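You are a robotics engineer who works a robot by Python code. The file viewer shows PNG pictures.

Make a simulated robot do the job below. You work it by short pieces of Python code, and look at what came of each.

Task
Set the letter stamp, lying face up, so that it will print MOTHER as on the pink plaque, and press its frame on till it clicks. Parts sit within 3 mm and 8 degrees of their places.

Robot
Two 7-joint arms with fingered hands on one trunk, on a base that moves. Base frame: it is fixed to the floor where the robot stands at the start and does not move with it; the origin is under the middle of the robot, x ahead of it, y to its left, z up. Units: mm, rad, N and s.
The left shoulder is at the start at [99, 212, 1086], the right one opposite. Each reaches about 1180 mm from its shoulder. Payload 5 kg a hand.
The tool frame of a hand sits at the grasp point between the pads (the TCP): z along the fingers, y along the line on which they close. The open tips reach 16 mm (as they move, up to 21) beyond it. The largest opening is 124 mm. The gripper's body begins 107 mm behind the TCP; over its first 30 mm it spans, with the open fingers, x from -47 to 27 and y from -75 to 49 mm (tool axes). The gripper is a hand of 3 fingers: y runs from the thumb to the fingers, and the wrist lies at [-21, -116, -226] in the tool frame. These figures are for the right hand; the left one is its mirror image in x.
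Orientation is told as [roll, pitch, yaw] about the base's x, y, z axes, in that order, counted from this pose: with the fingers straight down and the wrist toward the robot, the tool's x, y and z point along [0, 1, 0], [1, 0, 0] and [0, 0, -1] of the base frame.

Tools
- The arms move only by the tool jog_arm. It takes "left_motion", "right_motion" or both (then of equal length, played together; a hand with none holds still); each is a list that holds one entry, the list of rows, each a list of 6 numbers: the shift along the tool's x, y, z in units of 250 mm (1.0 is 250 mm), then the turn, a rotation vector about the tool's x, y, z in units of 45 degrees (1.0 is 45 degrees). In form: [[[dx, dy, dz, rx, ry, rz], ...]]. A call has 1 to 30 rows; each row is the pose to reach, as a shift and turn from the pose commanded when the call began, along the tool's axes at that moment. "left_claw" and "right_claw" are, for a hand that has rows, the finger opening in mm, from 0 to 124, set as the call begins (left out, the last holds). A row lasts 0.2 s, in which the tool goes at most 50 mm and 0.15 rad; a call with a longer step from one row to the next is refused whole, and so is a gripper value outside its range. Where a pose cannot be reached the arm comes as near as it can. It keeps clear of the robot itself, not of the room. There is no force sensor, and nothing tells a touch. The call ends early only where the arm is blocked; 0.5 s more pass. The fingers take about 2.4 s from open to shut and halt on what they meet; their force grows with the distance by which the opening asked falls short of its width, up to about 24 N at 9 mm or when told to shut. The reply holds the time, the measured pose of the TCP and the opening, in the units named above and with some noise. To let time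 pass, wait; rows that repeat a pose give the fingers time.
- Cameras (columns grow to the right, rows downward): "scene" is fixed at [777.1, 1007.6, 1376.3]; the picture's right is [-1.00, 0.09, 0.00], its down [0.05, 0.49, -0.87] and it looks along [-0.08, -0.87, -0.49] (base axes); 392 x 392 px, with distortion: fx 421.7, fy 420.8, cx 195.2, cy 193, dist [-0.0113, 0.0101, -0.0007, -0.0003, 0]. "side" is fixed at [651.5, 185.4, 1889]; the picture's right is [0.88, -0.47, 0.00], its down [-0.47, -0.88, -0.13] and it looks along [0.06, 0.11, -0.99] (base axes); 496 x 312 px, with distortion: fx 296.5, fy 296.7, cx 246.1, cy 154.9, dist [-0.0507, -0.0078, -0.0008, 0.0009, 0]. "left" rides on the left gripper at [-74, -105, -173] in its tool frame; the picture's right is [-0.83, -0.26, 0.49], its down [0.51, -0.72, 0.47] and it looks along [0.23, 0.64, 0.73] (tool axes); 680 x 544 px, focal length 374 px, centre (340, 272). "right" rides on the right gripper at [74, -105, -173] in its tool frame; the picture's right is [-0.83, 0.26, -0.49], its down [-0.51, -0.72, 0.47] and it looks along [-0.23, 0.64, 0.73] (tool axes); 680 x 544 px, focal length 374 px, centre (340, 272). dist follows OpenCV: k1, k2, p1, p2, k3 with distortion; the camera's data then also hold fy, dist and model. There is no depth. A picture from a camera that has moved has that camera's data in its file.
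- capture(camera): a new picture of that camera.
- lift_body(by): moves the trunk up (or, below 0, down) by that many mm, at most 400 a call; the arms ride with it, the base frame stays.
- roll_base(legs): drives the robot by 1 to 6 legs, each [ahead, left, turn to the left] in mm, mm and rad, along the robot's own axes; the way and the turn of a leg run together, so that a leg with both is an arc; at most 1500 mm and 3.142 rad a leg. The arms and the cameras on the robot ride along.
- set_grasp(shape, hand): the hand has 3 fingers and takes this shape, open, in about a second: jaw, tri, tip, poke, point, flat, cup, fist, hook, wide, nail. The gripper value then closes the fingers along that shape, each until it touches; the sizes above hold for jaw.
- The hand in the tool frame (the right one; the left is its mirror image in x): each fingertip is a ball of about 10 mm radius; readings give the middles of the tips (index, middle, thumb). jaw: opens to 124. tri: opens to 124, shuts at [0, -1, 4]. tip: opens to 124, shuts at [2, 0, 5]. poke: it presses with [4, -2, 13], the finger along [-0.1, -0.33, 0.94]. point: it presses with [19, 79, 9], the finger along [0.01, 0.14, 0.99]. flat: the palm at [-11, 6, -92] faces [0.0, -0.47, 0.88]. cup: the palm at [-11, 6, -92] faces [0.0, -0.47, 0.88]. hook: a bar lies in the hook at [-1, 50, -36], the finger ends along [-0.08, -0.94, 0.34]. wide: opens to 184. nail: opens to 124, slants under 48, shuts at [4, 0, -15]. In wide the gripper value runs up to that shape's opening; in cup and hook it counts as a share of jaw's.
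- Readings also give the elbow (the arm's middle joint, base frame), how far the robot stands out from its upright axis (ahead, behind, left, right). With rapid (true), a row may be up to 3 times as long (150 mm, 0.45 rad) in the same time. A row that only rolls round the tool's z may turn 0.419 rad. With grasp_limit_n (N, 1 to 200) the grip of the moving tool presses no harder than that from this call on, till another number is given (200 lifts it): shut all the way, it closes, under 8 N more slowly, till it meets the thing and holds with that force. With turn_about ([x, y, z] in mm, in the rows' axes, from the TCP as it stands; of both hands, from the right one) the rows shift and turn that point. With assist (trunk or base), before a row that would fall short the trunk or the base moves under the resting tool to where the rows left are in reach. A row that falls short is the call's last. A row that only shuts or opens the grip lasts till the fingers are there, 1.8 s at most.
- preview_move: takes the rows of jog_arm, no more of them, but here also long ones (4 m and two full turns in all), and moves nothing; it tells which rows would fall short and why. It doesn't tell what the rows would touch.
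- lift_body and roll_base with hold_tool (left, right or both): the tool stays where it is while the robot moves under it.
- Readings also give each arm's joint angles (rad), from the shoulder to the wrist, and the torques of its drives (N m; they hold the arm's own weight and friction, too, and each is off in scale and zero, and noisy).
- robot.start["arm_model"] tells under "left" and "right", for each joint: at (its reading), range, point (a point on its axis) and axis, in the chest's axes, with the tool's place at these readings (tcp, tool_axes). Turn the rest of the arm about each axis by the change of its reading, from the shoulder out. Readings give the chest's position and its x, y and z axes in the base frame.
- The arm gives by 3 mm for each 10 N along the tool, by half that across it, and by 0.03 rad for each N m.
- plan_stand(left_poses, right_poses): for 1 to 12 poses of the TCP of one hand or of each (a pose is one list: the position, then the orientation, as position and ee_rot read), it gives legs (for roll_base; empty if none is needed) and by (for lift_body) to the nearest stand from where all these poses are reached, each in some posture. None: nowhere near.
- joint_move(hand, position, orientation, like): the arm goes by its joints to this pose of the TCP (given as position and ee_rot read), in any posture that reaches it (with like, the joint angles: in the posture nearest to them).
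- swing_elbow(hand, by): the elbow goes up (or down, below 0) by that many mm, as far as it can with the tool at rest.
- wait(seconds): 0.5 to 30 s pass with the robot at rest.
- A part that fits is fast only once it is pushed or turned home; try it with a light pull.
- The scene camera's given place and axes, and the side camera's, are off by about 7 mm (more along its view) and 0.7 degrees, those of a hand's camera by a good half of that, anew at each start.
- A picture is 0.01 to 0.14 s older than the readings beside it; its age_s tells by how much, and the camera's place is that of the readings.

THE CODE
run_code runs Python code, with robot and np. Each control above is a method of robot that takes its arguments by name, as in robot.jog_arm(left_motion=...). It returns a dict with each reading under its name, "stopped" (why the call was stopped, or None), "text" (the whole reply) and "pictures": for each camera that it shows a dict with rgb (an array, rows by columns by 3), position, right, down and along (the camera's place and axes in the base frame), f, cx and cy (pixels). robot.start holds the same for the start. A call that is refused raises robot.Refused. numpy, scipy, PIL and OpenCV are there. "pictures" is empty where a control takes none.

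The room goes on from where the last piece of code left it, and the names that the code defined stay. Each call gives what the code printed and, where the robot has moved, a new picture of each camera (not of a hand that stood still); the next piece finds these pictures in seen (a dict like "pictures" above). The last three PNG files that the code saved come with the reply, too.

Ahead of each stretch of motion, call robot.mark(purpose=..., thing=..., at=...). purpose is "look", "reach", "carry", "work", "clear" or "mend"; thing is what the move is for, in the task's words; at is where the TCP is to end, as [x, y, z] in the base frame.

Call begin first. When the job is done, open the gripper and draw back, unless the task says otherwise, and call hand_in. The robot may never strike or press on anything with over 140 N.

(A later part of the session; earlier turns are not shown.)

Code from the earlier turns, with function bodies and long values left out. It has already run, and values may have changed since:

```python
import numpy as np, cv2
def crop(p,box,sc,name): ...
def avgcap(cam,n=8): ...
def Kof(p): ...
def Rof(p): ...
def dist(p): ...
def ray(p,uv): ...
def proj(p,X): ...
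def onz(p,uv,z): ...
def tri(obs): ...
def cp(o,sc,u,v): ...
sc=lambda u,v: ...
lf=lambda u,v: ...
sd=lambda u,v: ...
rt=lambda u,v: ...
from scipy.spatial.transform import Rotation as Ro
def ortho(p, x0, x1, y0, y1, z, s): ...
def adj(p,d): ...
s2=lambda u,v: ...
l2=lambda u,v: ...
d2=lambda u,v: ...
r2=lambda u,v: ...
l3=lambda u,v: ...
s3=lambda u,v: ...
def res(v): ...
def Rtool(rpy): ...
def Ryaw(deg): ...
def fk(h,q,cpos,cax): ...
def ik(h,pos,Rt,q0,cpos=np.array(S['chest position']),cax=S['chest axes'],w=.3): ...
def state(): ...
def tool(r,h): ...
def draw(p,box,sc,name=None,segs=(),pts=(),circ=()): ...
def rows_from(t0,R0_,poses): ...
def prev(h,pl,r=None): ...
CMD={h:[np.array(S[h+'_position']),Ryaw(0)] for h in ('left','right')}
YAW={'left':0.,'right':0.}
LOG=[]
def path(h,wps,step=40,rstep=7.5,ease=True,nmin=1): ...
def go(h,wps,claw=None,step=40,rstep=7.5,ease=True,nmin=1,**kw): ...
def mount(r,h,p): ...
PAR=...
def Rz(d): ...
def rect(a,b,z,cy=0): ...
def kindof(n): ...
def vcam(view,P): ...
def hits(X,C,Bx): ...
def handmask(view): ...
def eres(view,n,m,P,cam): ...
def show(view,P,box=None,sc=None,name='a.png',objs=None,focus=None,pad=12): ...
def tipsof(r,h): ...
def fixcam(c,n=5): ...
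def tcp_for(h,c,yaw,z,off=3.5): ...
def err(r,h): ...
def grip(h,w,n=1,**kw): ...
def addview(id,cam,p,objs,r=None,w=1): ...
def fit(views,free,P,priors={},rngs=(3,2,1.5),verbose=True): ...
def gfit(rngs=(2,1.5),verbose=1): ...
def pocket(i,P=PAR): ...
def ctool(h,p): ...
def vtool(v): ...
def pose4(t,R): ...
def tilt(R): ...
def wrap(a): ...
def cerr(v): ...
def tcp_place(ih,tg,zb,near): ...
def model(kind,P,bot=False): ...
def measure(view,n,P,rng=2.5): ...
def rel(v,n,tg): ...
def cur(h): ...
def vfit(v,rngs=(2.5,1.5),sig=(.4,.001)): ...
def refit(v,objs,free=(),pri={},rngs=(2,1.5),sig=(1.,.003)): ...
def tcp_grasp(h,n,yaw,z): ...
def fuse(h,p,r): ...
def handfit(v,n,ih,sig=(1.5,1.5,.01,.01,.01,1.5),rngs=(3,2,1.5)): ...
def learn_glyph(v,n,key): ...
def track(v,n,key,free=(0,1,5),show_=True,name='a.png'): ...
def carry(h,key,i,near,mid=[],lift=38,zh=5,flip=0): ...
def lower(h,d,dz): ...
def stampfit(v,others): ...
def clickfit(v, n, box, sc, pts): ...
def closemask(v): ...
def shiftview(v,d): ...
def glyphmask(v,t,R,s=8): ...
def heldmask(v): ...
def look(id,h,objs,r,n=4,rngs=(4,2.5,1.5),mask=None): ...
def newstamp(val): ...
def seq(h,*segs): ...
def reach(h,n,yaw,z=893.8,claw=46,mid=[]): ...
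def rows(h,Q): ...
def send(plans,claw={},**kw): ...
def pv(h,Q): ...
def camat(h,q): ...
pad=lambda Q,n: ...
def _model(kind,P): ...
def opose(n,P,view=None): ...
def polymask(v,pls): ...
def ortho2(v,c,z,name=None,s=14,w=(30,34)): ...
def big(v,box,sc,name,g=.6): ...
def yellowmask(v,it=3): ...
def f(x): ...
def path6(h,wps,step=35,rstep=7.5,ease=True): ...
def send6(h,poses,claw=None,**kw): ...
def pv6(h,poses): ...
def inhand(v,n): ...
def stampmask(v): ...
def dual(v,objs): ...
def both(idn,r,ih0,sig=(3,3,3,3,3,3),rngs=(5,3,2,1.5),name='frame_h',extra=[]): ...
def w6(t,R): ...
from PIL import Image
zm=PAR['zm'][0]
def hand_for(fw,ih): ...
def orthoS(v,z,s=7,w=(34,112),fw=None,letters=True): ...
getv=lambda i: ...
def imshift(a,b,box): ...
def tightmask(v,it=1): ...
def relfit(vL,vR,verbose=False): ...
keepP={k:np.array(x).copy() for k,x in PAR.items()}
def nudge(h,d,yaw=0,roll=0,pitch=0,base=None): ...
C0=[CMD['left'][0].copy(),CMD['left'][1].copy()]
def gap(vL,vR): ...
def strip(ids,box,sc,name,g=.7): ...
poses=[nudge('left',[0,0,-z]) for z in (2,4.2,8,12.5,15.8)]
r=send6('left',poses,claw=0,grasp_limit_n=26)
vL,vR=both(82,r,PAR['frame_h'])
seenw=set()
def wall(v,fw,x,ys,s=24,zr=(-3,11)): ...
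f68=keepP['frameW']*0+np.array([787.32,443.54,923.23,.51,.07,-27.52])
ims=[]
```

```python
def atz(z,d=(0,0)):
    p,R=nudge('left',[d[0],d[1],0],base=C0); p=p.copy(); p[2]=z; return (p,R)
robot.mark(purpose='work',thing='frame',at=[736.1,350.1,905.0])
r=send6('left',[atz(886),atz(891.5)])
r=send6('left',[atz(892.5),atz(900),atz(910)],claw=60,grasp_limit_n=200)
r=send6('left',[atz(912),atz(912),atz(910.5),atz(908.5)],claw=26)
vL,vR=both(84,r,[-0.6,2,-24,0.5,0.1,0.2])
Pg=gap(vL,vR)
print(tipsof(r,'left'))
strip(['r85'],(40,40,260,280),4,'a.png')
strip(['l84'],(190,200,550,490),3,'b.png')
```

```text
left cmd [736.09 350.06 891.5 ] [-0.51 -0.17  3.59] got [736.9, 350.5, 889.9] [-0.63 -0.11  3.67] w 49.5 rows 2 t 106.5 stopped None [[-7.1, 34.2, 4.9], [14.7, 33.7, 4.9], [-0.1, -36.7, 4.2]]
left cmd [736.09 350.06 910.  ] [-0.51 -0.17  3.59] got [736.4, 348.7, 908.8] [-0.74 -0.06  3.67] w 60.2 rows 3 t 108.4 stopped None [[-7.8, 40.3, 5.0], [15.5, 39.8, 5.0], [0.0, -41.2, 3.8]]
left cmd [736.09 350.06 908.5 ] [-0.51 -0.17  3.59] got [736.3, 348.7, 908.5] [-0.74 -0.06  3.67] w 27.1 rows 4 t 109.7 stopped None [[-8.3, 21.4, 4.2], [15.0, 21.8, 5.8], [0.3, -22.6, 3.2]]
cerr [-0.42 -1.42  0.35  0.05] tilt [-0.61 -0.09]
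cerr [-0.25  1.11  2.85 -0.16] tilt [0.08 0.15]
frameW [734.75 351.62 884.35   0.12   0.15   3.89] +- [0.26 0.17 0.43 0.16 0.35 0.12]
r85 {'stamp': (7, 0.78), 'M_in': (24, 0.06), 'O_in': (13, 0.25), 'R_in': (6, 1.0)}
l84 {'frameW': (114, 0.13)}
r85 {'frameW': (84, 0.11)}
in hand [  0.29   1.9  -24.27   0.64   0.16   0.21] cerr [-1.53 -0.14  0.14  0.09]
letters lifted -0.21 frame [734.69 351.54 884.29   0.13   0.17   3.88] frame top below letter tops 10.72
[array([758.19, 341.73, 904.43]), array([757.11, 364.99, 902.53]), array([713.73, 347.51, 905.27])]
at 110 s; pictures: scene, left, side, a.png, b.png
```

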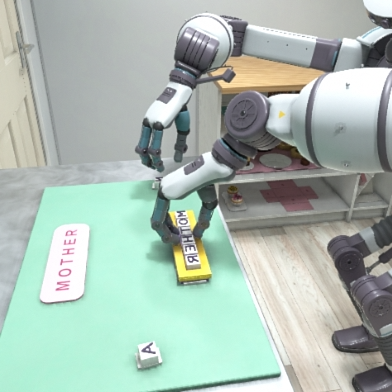

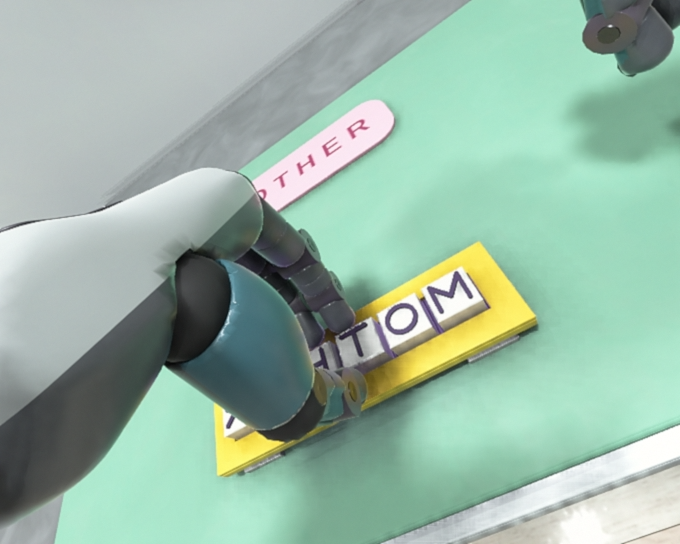

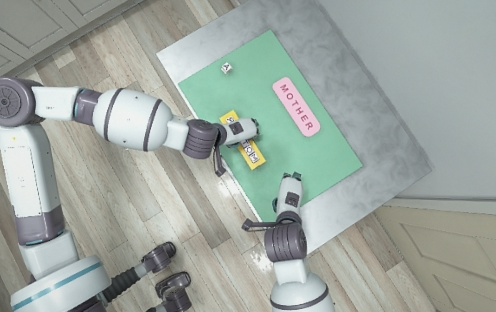

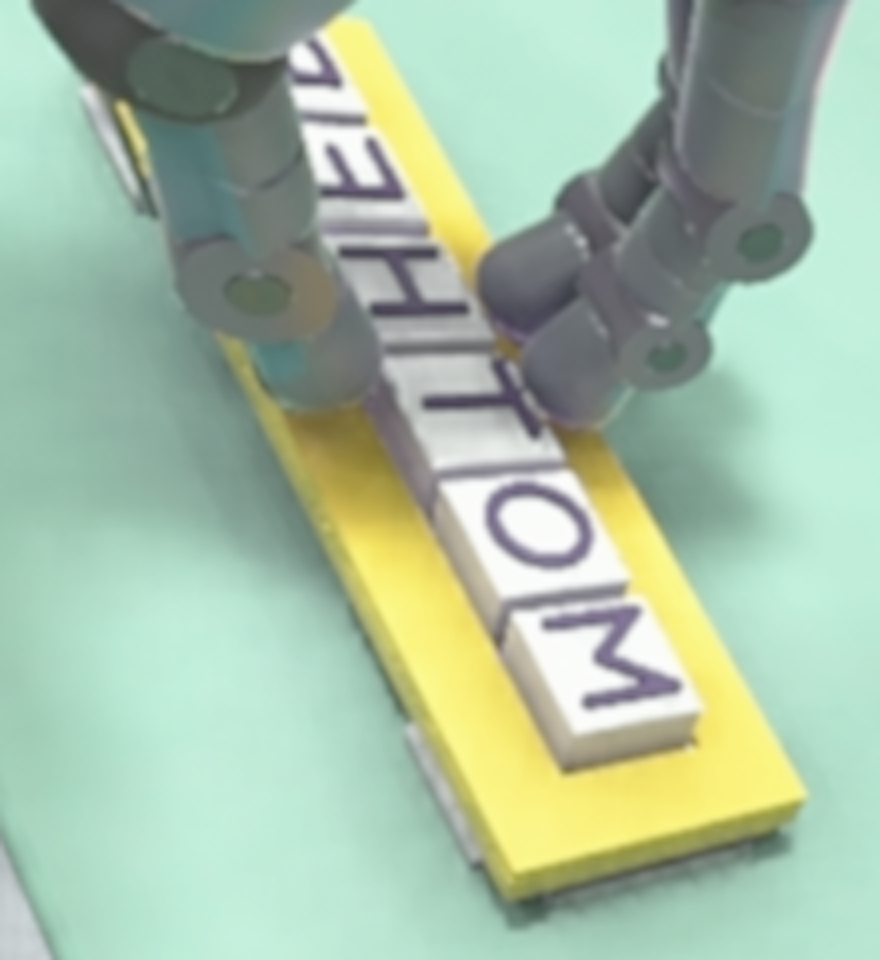

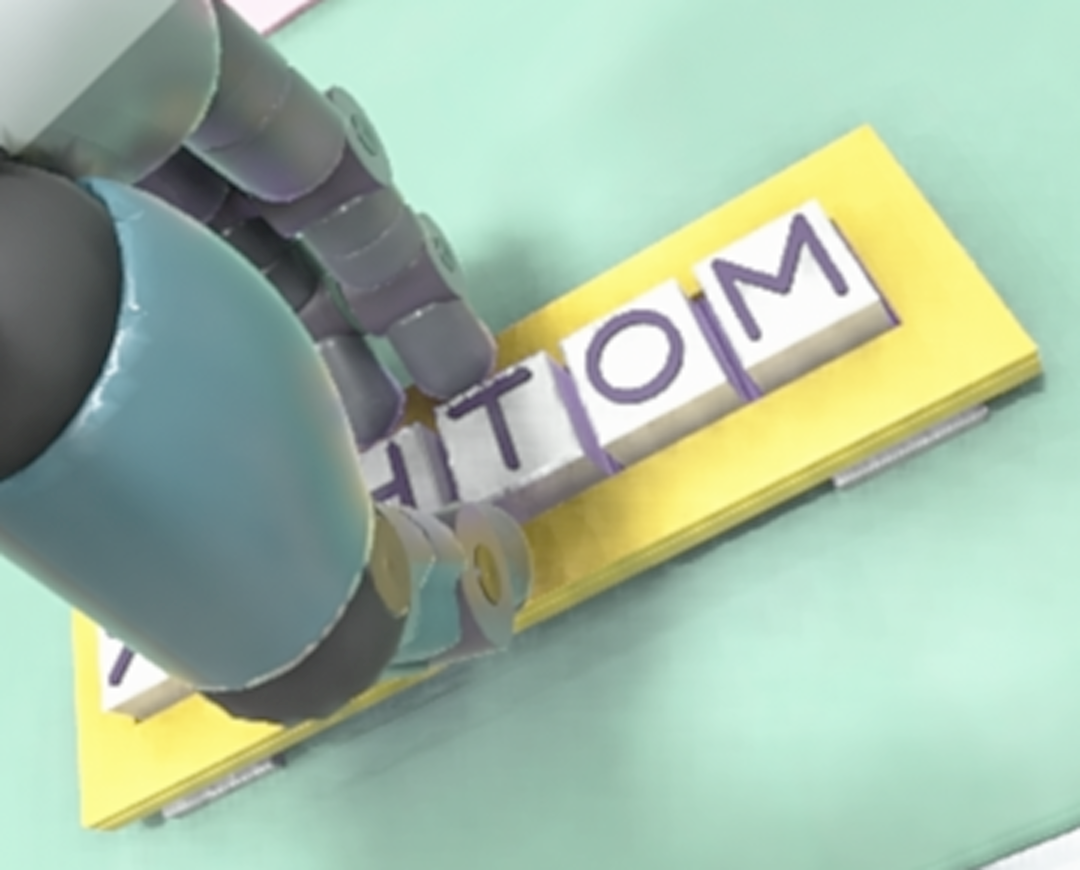

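```python
robot.mark(purpose='work',thing='frame',at=[736.1,350.1,904.0])
r=send6('left',[atz(z) for z in (905.5,901,896,891,887.5)])
print(LOG[-2]['left_joint torques'],r['left_joint torques'])
vL,vR=both(86,r,[0,2,-20,0.5,0.4,0.2])
Pg=gap(vL,vR)
strip(['r85','r87'],(135,185,245,275),6,'a.png')
strip(['r87'],(40,40,260,280),4,'b.png')
```

```text
left cmd [736.09 350.06 887.5 ] [-0.51 -0.17  3.59] got [735.0, 348.3, 906.9] [-0.69  0.06  3.44] w 28.5 rows 5 t 111.2 stopped None [[-8.1, 22.4, 3.8], [15.1, 22.2, 4.2], [2.2, -23.8, 2.7]]
[29.54, 21.03, 16.6, -3.05, -0.77, 0.79, 0.18] [7.58, 18.42, -0.63, 1.82, 0.89, -0.94, -0.24]
cerr [-1.87 -2.54 19.75 -0.14] tilt [-0.78  0.03]
cerr [-3.15 -0.48  4.15 -0.24] tilt [0.08 0.  ]
frameW [734.93 351.67 884.38   0.14  -0.15   3.79] +- [0.28 0.2  0.48 0.19 0.36 0.13]
r87 {'stamp': (7, 0.55), 'M_in': (24, 0.07), 'O_in': (11, 0.09), 'R_in': (6, 1.31)}
l86 {'frameW': (113, 0.14)}
r87 {'frameW': (81, 0.08)}
in hand [  0.84   3.97 -23.07   0.89  -0.17   0.32] cerr [-1.77 -2.09 19.99 -0.13]
letters lifted -1.11 frame [734.68 351.49 883.71   0.3   -0.19   3.88] frame top below letter tops 10.4
at 111 s; pictures: scene, right, side, a.png, b.png
```

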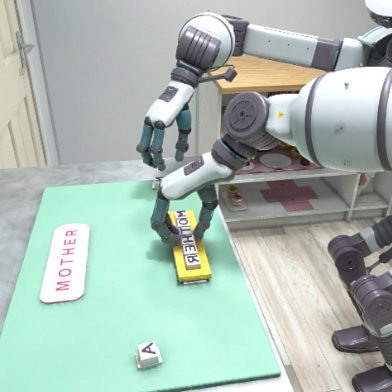

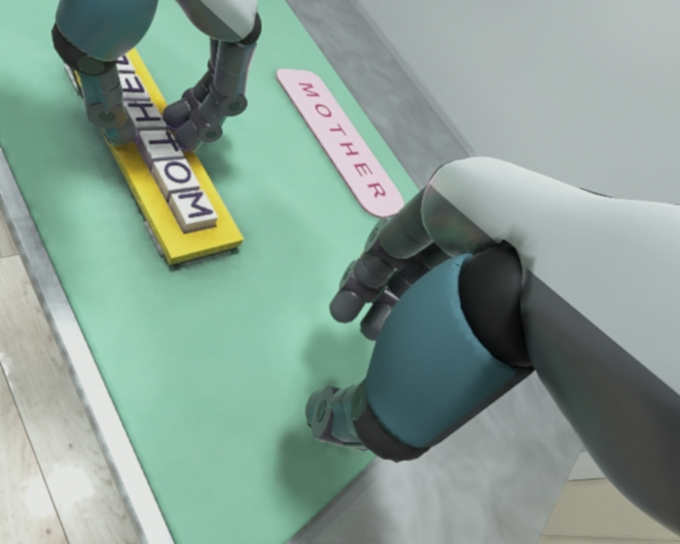

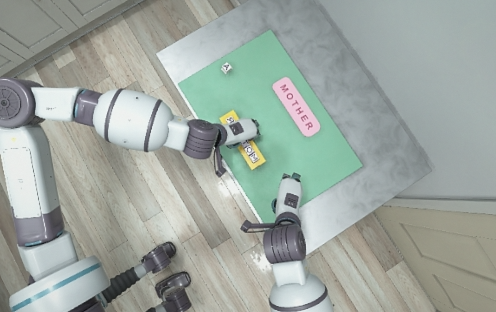

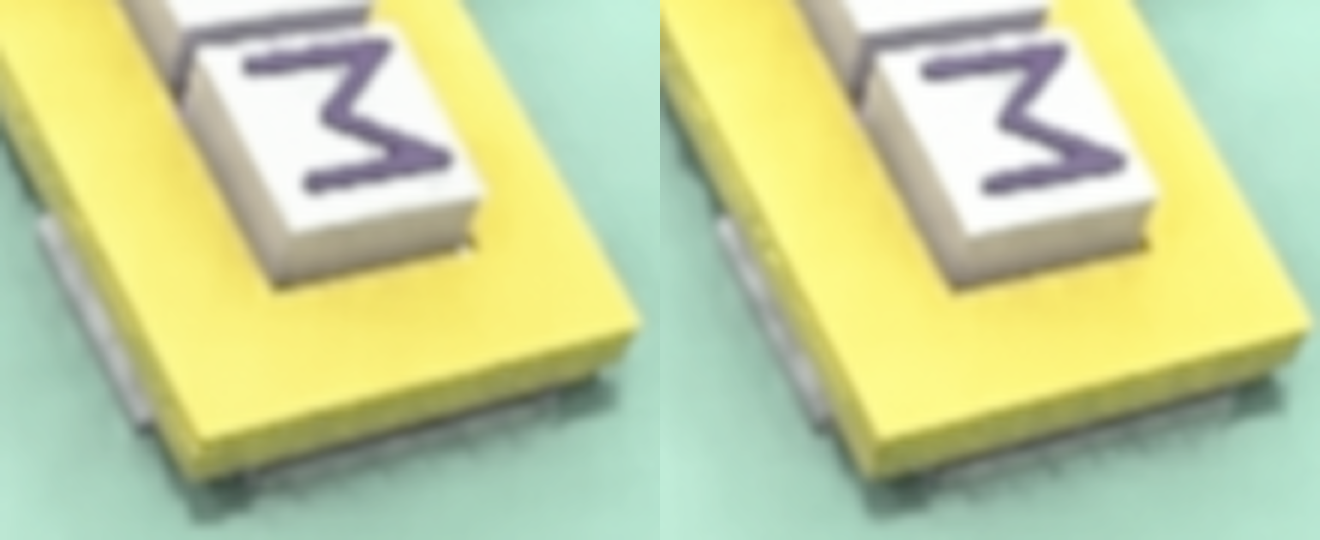

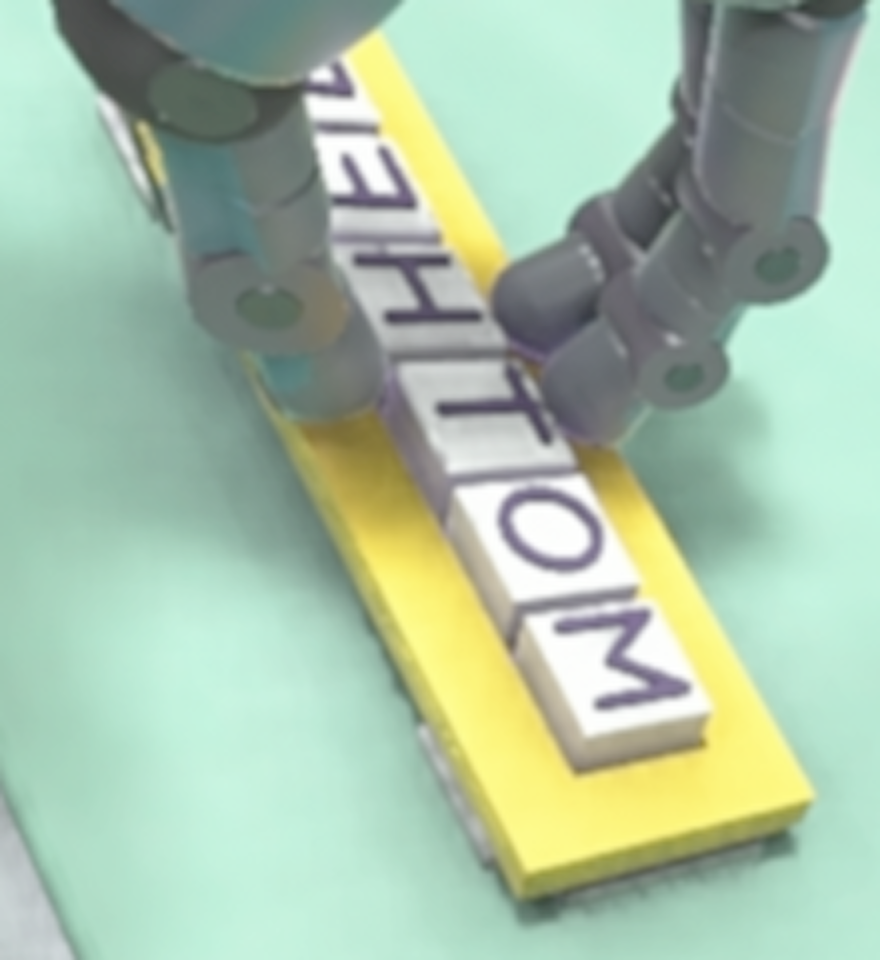

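```python
robot.mark(purpose='clear',thing='frame',at=[690,400,1010])
r=send6('left',[atz(897),atz(909),atz(924)])
PL=path6('left',[(np.array([733,353,955.]),CMD['left'][1]),(np.array([690,400,1010.]),Ryaw(0))],step=35)
n=len(PL); u=np.linspace(0,1,n+1)[1:]; u=u*u*(3-2*u)
p0,Rr=CMD['right']; PRr=[(p0+(np.array([715,95,1010.])-p0)*k,Rr) for k in u]
r=robot.jog_arm(left_motion=[rows_from(*CMD['left'],PL)],right_motion=[rows_from(*CMD['right'],PRr)],left_claw=80,right_claw=80)
CMD['left']=[PL[-1][0],PL[-1][1]]; YAW['left']=0.; CMD['right']=[PRr[-1][0],Rr]; LOG.append(r)
print(r['text'][:600])
vL=look('l88','left',[],r,n=6); vR=look('r89','right',[],r,n=6)
Pg=gap(vL,vR); PAR['frameW']=Pg['frameW']
Image.fromarray(np.vstack([orthoS(vL,zm+28.1,w=(40,112)),orthoS(vR,zm+28.1,w=(40,112))])).save('a.png')
for c in ['scene','side']:
    p=avgcap(c,4); Image.fromarray(p['rgb']).resize((p['rgb'].shape[1]*3,p['rgb'].shape[0]*3),Image.LANCZOS).save(c+'_end.png')
```

```text
left cmd [736.09 350.06 924.  ] [-0.51 -0.17  3.59] got [734.6, 349.4, 924.4] [-0.63  0.06  3.67] w 27.4 rows 3 t 112.3 stopped None [[-8.3, 22.5, 5.0], [15.1, 22.2, 4.2], [-0.8, -22.4, 2.5]]
clock: 113.8
left_position: [690.6, 400.0, 1010.5]
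left_ee_rot: [0.002, 0.0, -0.001]
left_grip_width: 77.1
left_shape: jaw
left_fingertips: [[-8.6, 49.3, 4.8], [14.7, 49.1, 4.4], [0.3, -51.1, 3.4]]
left_joint angles: [0.068, 1.852, 0.785, 2.046, 1.447, -1.136, 0.744]
left_joint torques: [24.31, 28.27, 16.47, -3.85, -0.52, 0.96, 0.16]
left_elbow: [203.8, 662.5, 1196.8]
right_position: [714.4, 94.1, 1011.8]
right_ee_rot: [0.003, 0.001, 0.694]
right_grip_width: 78.5
right_shape: jaw
right_fingertips: [[8.8, 49.9, 4.7], [-16.8, 50.1, 5.3], [-0.3, -50.2, 3.6]]
right_joint angles: [2.421, 0.52, -1.4
cerr [-0.08  0.31  0.5  -0.05] tilt [ 0.17 -0.03]
cerr [-0.06 -0.89  1.54 -0.22] tilt [0.07 0.07]
letters lifted -0.42 frame [734.86 351.39 883.93   0.06   0.12   3.89] frame top below letter tops 10.87
at 114 s; pictures: scene, right, left, side, a.png, scene_end.png, side_end.png
```

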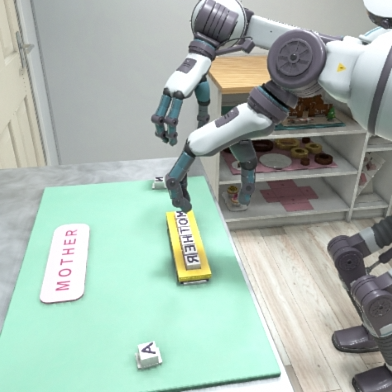

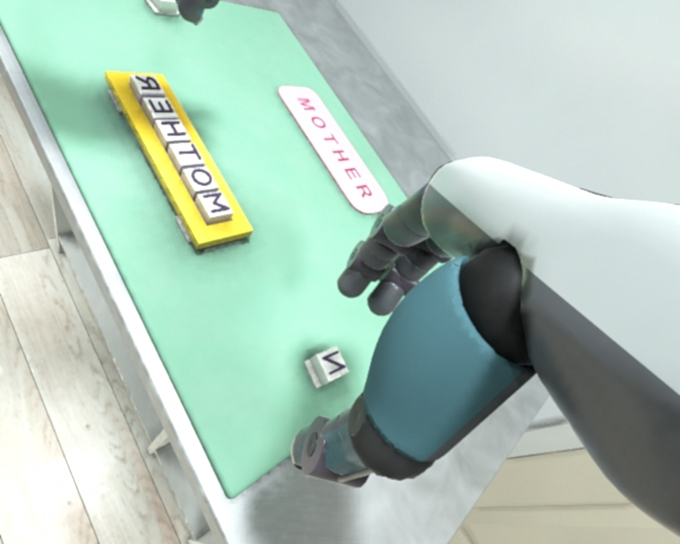

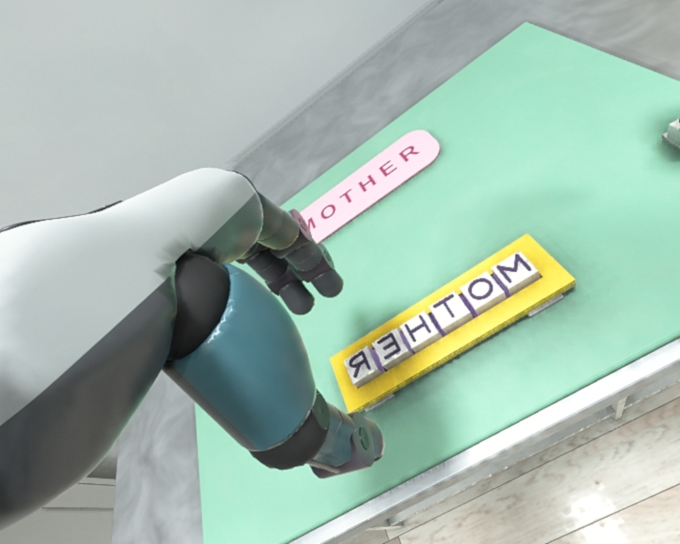

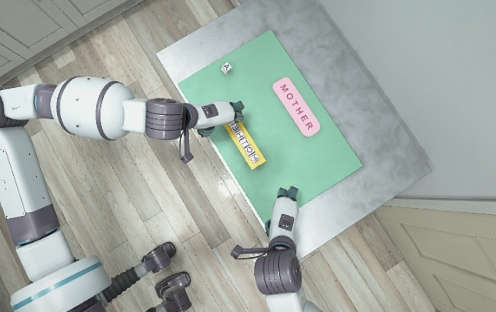

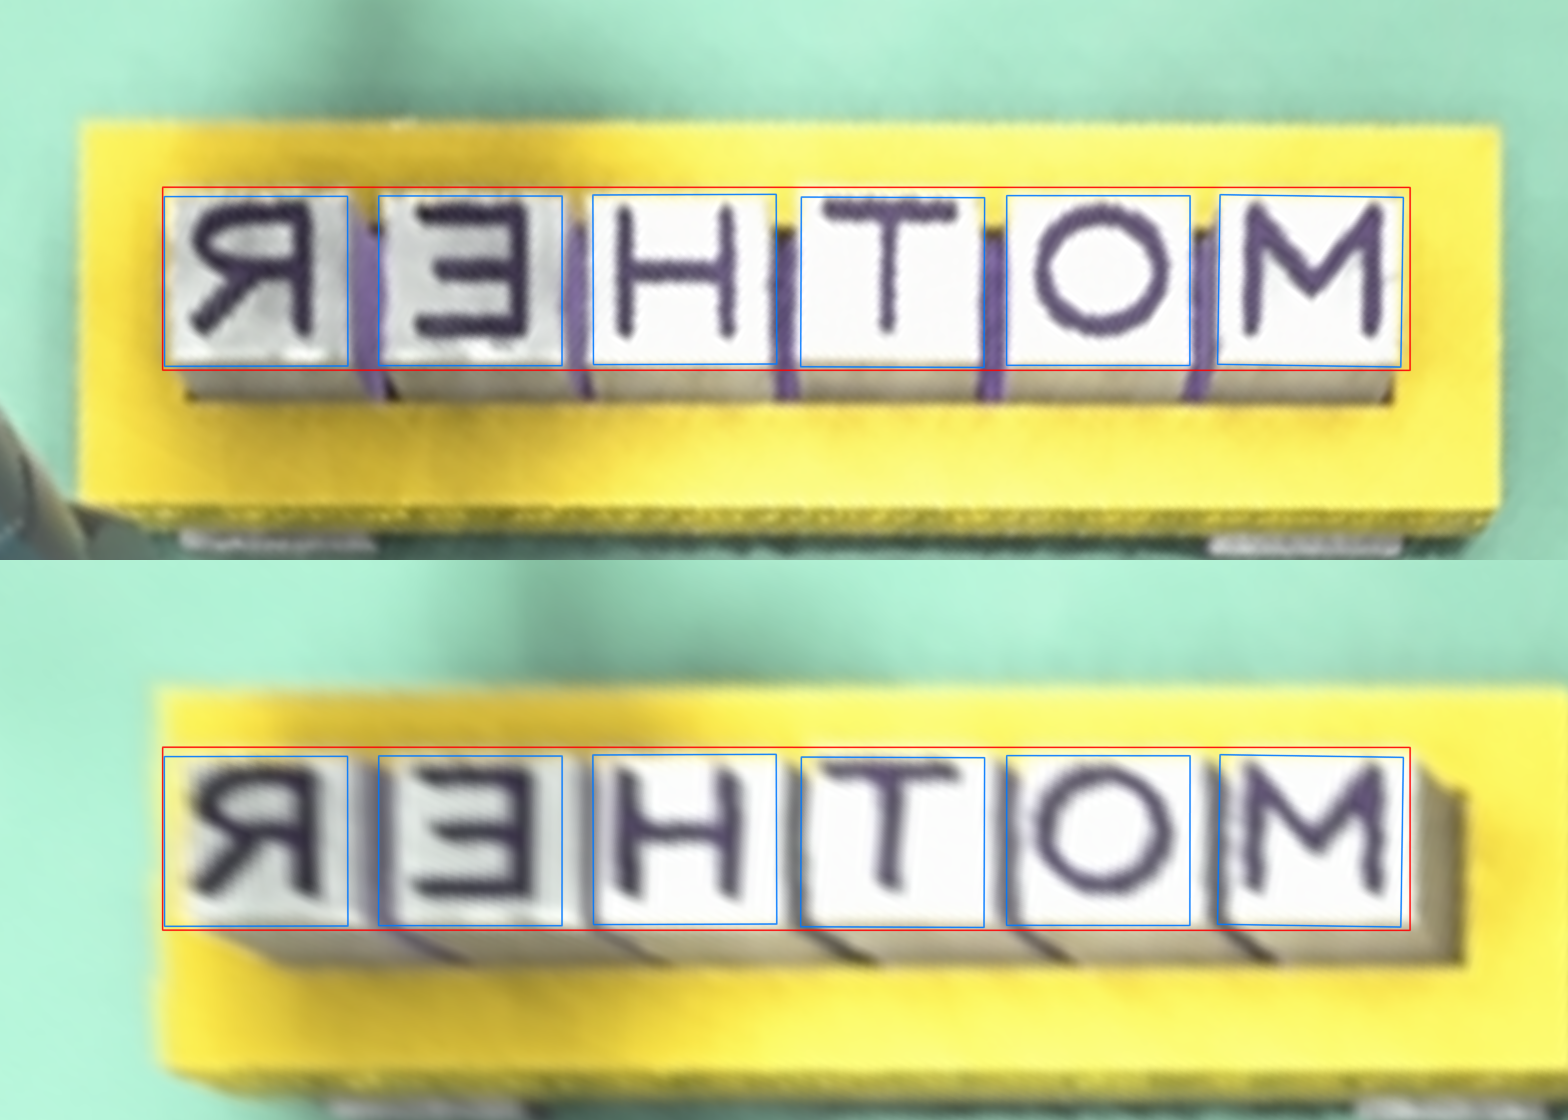

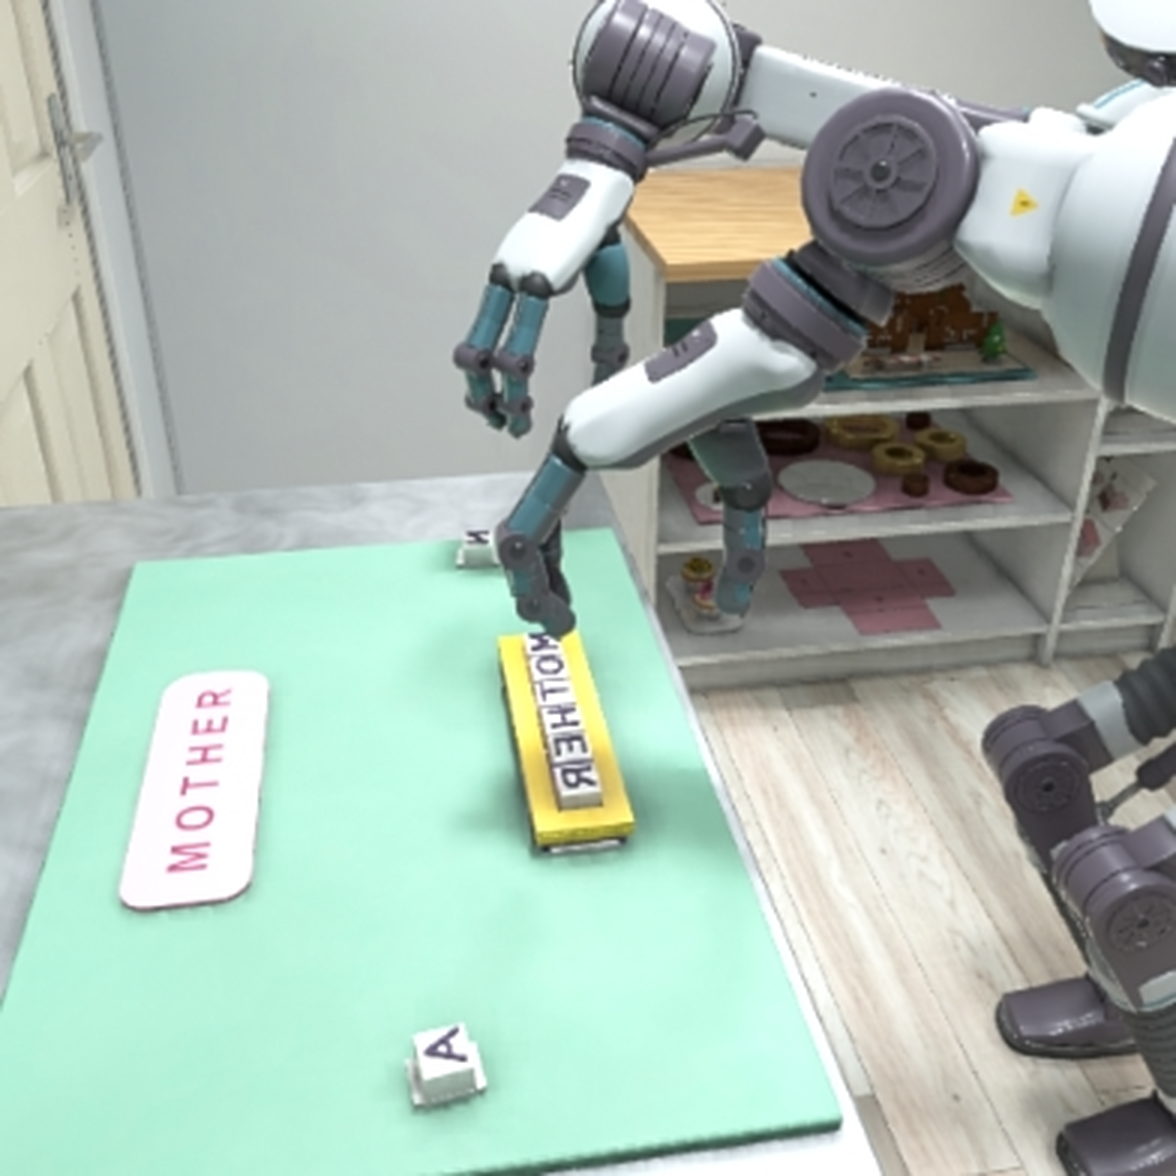

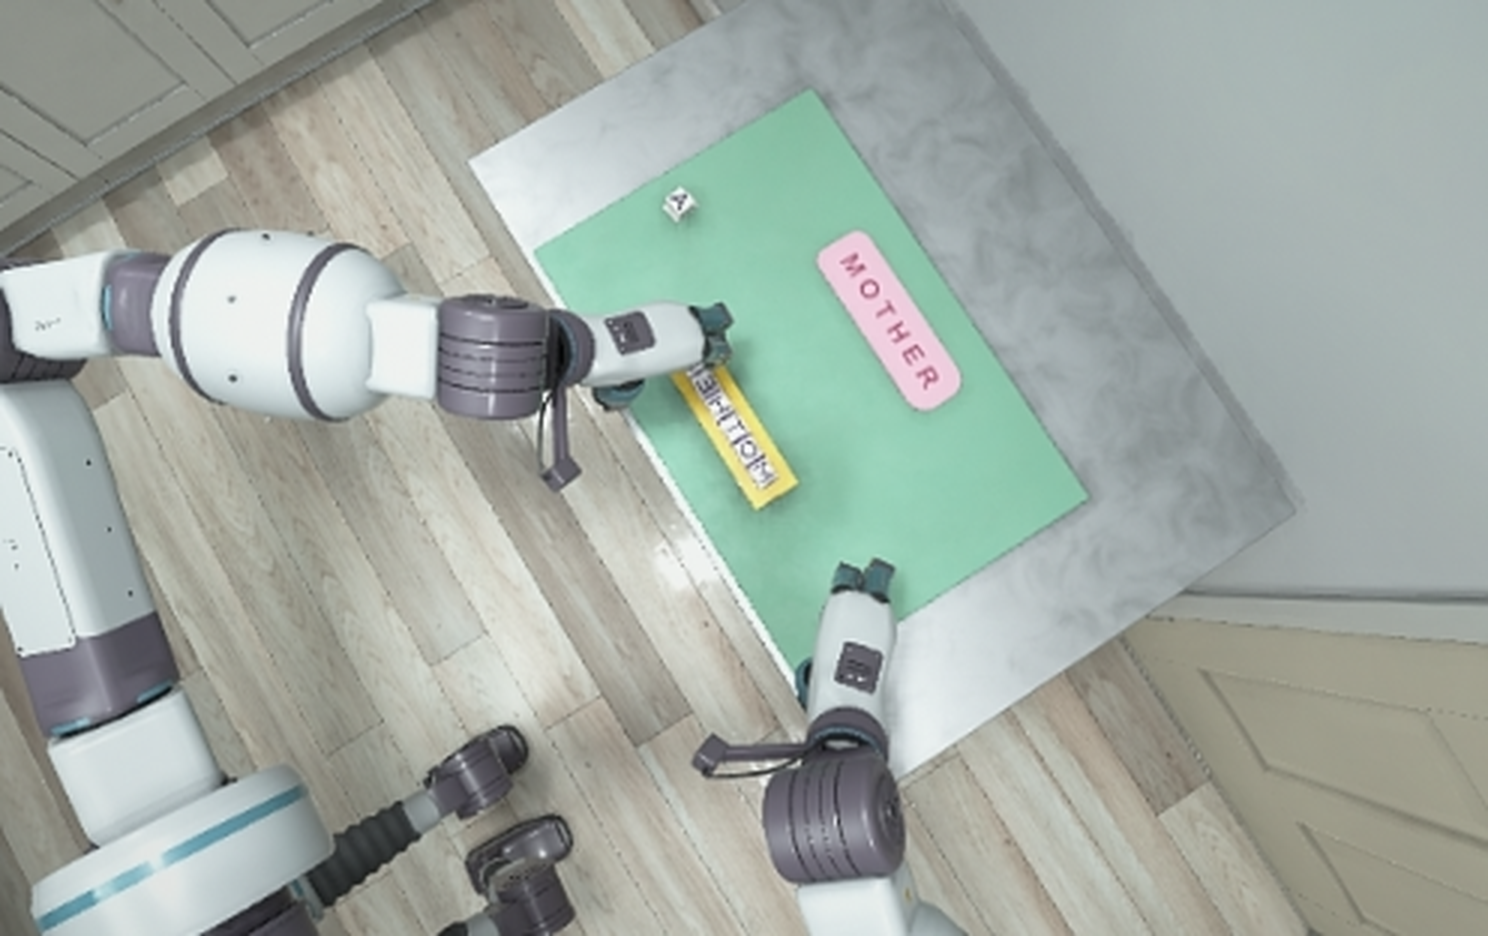

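Request:
hand_in()

```text
Handed in.
```

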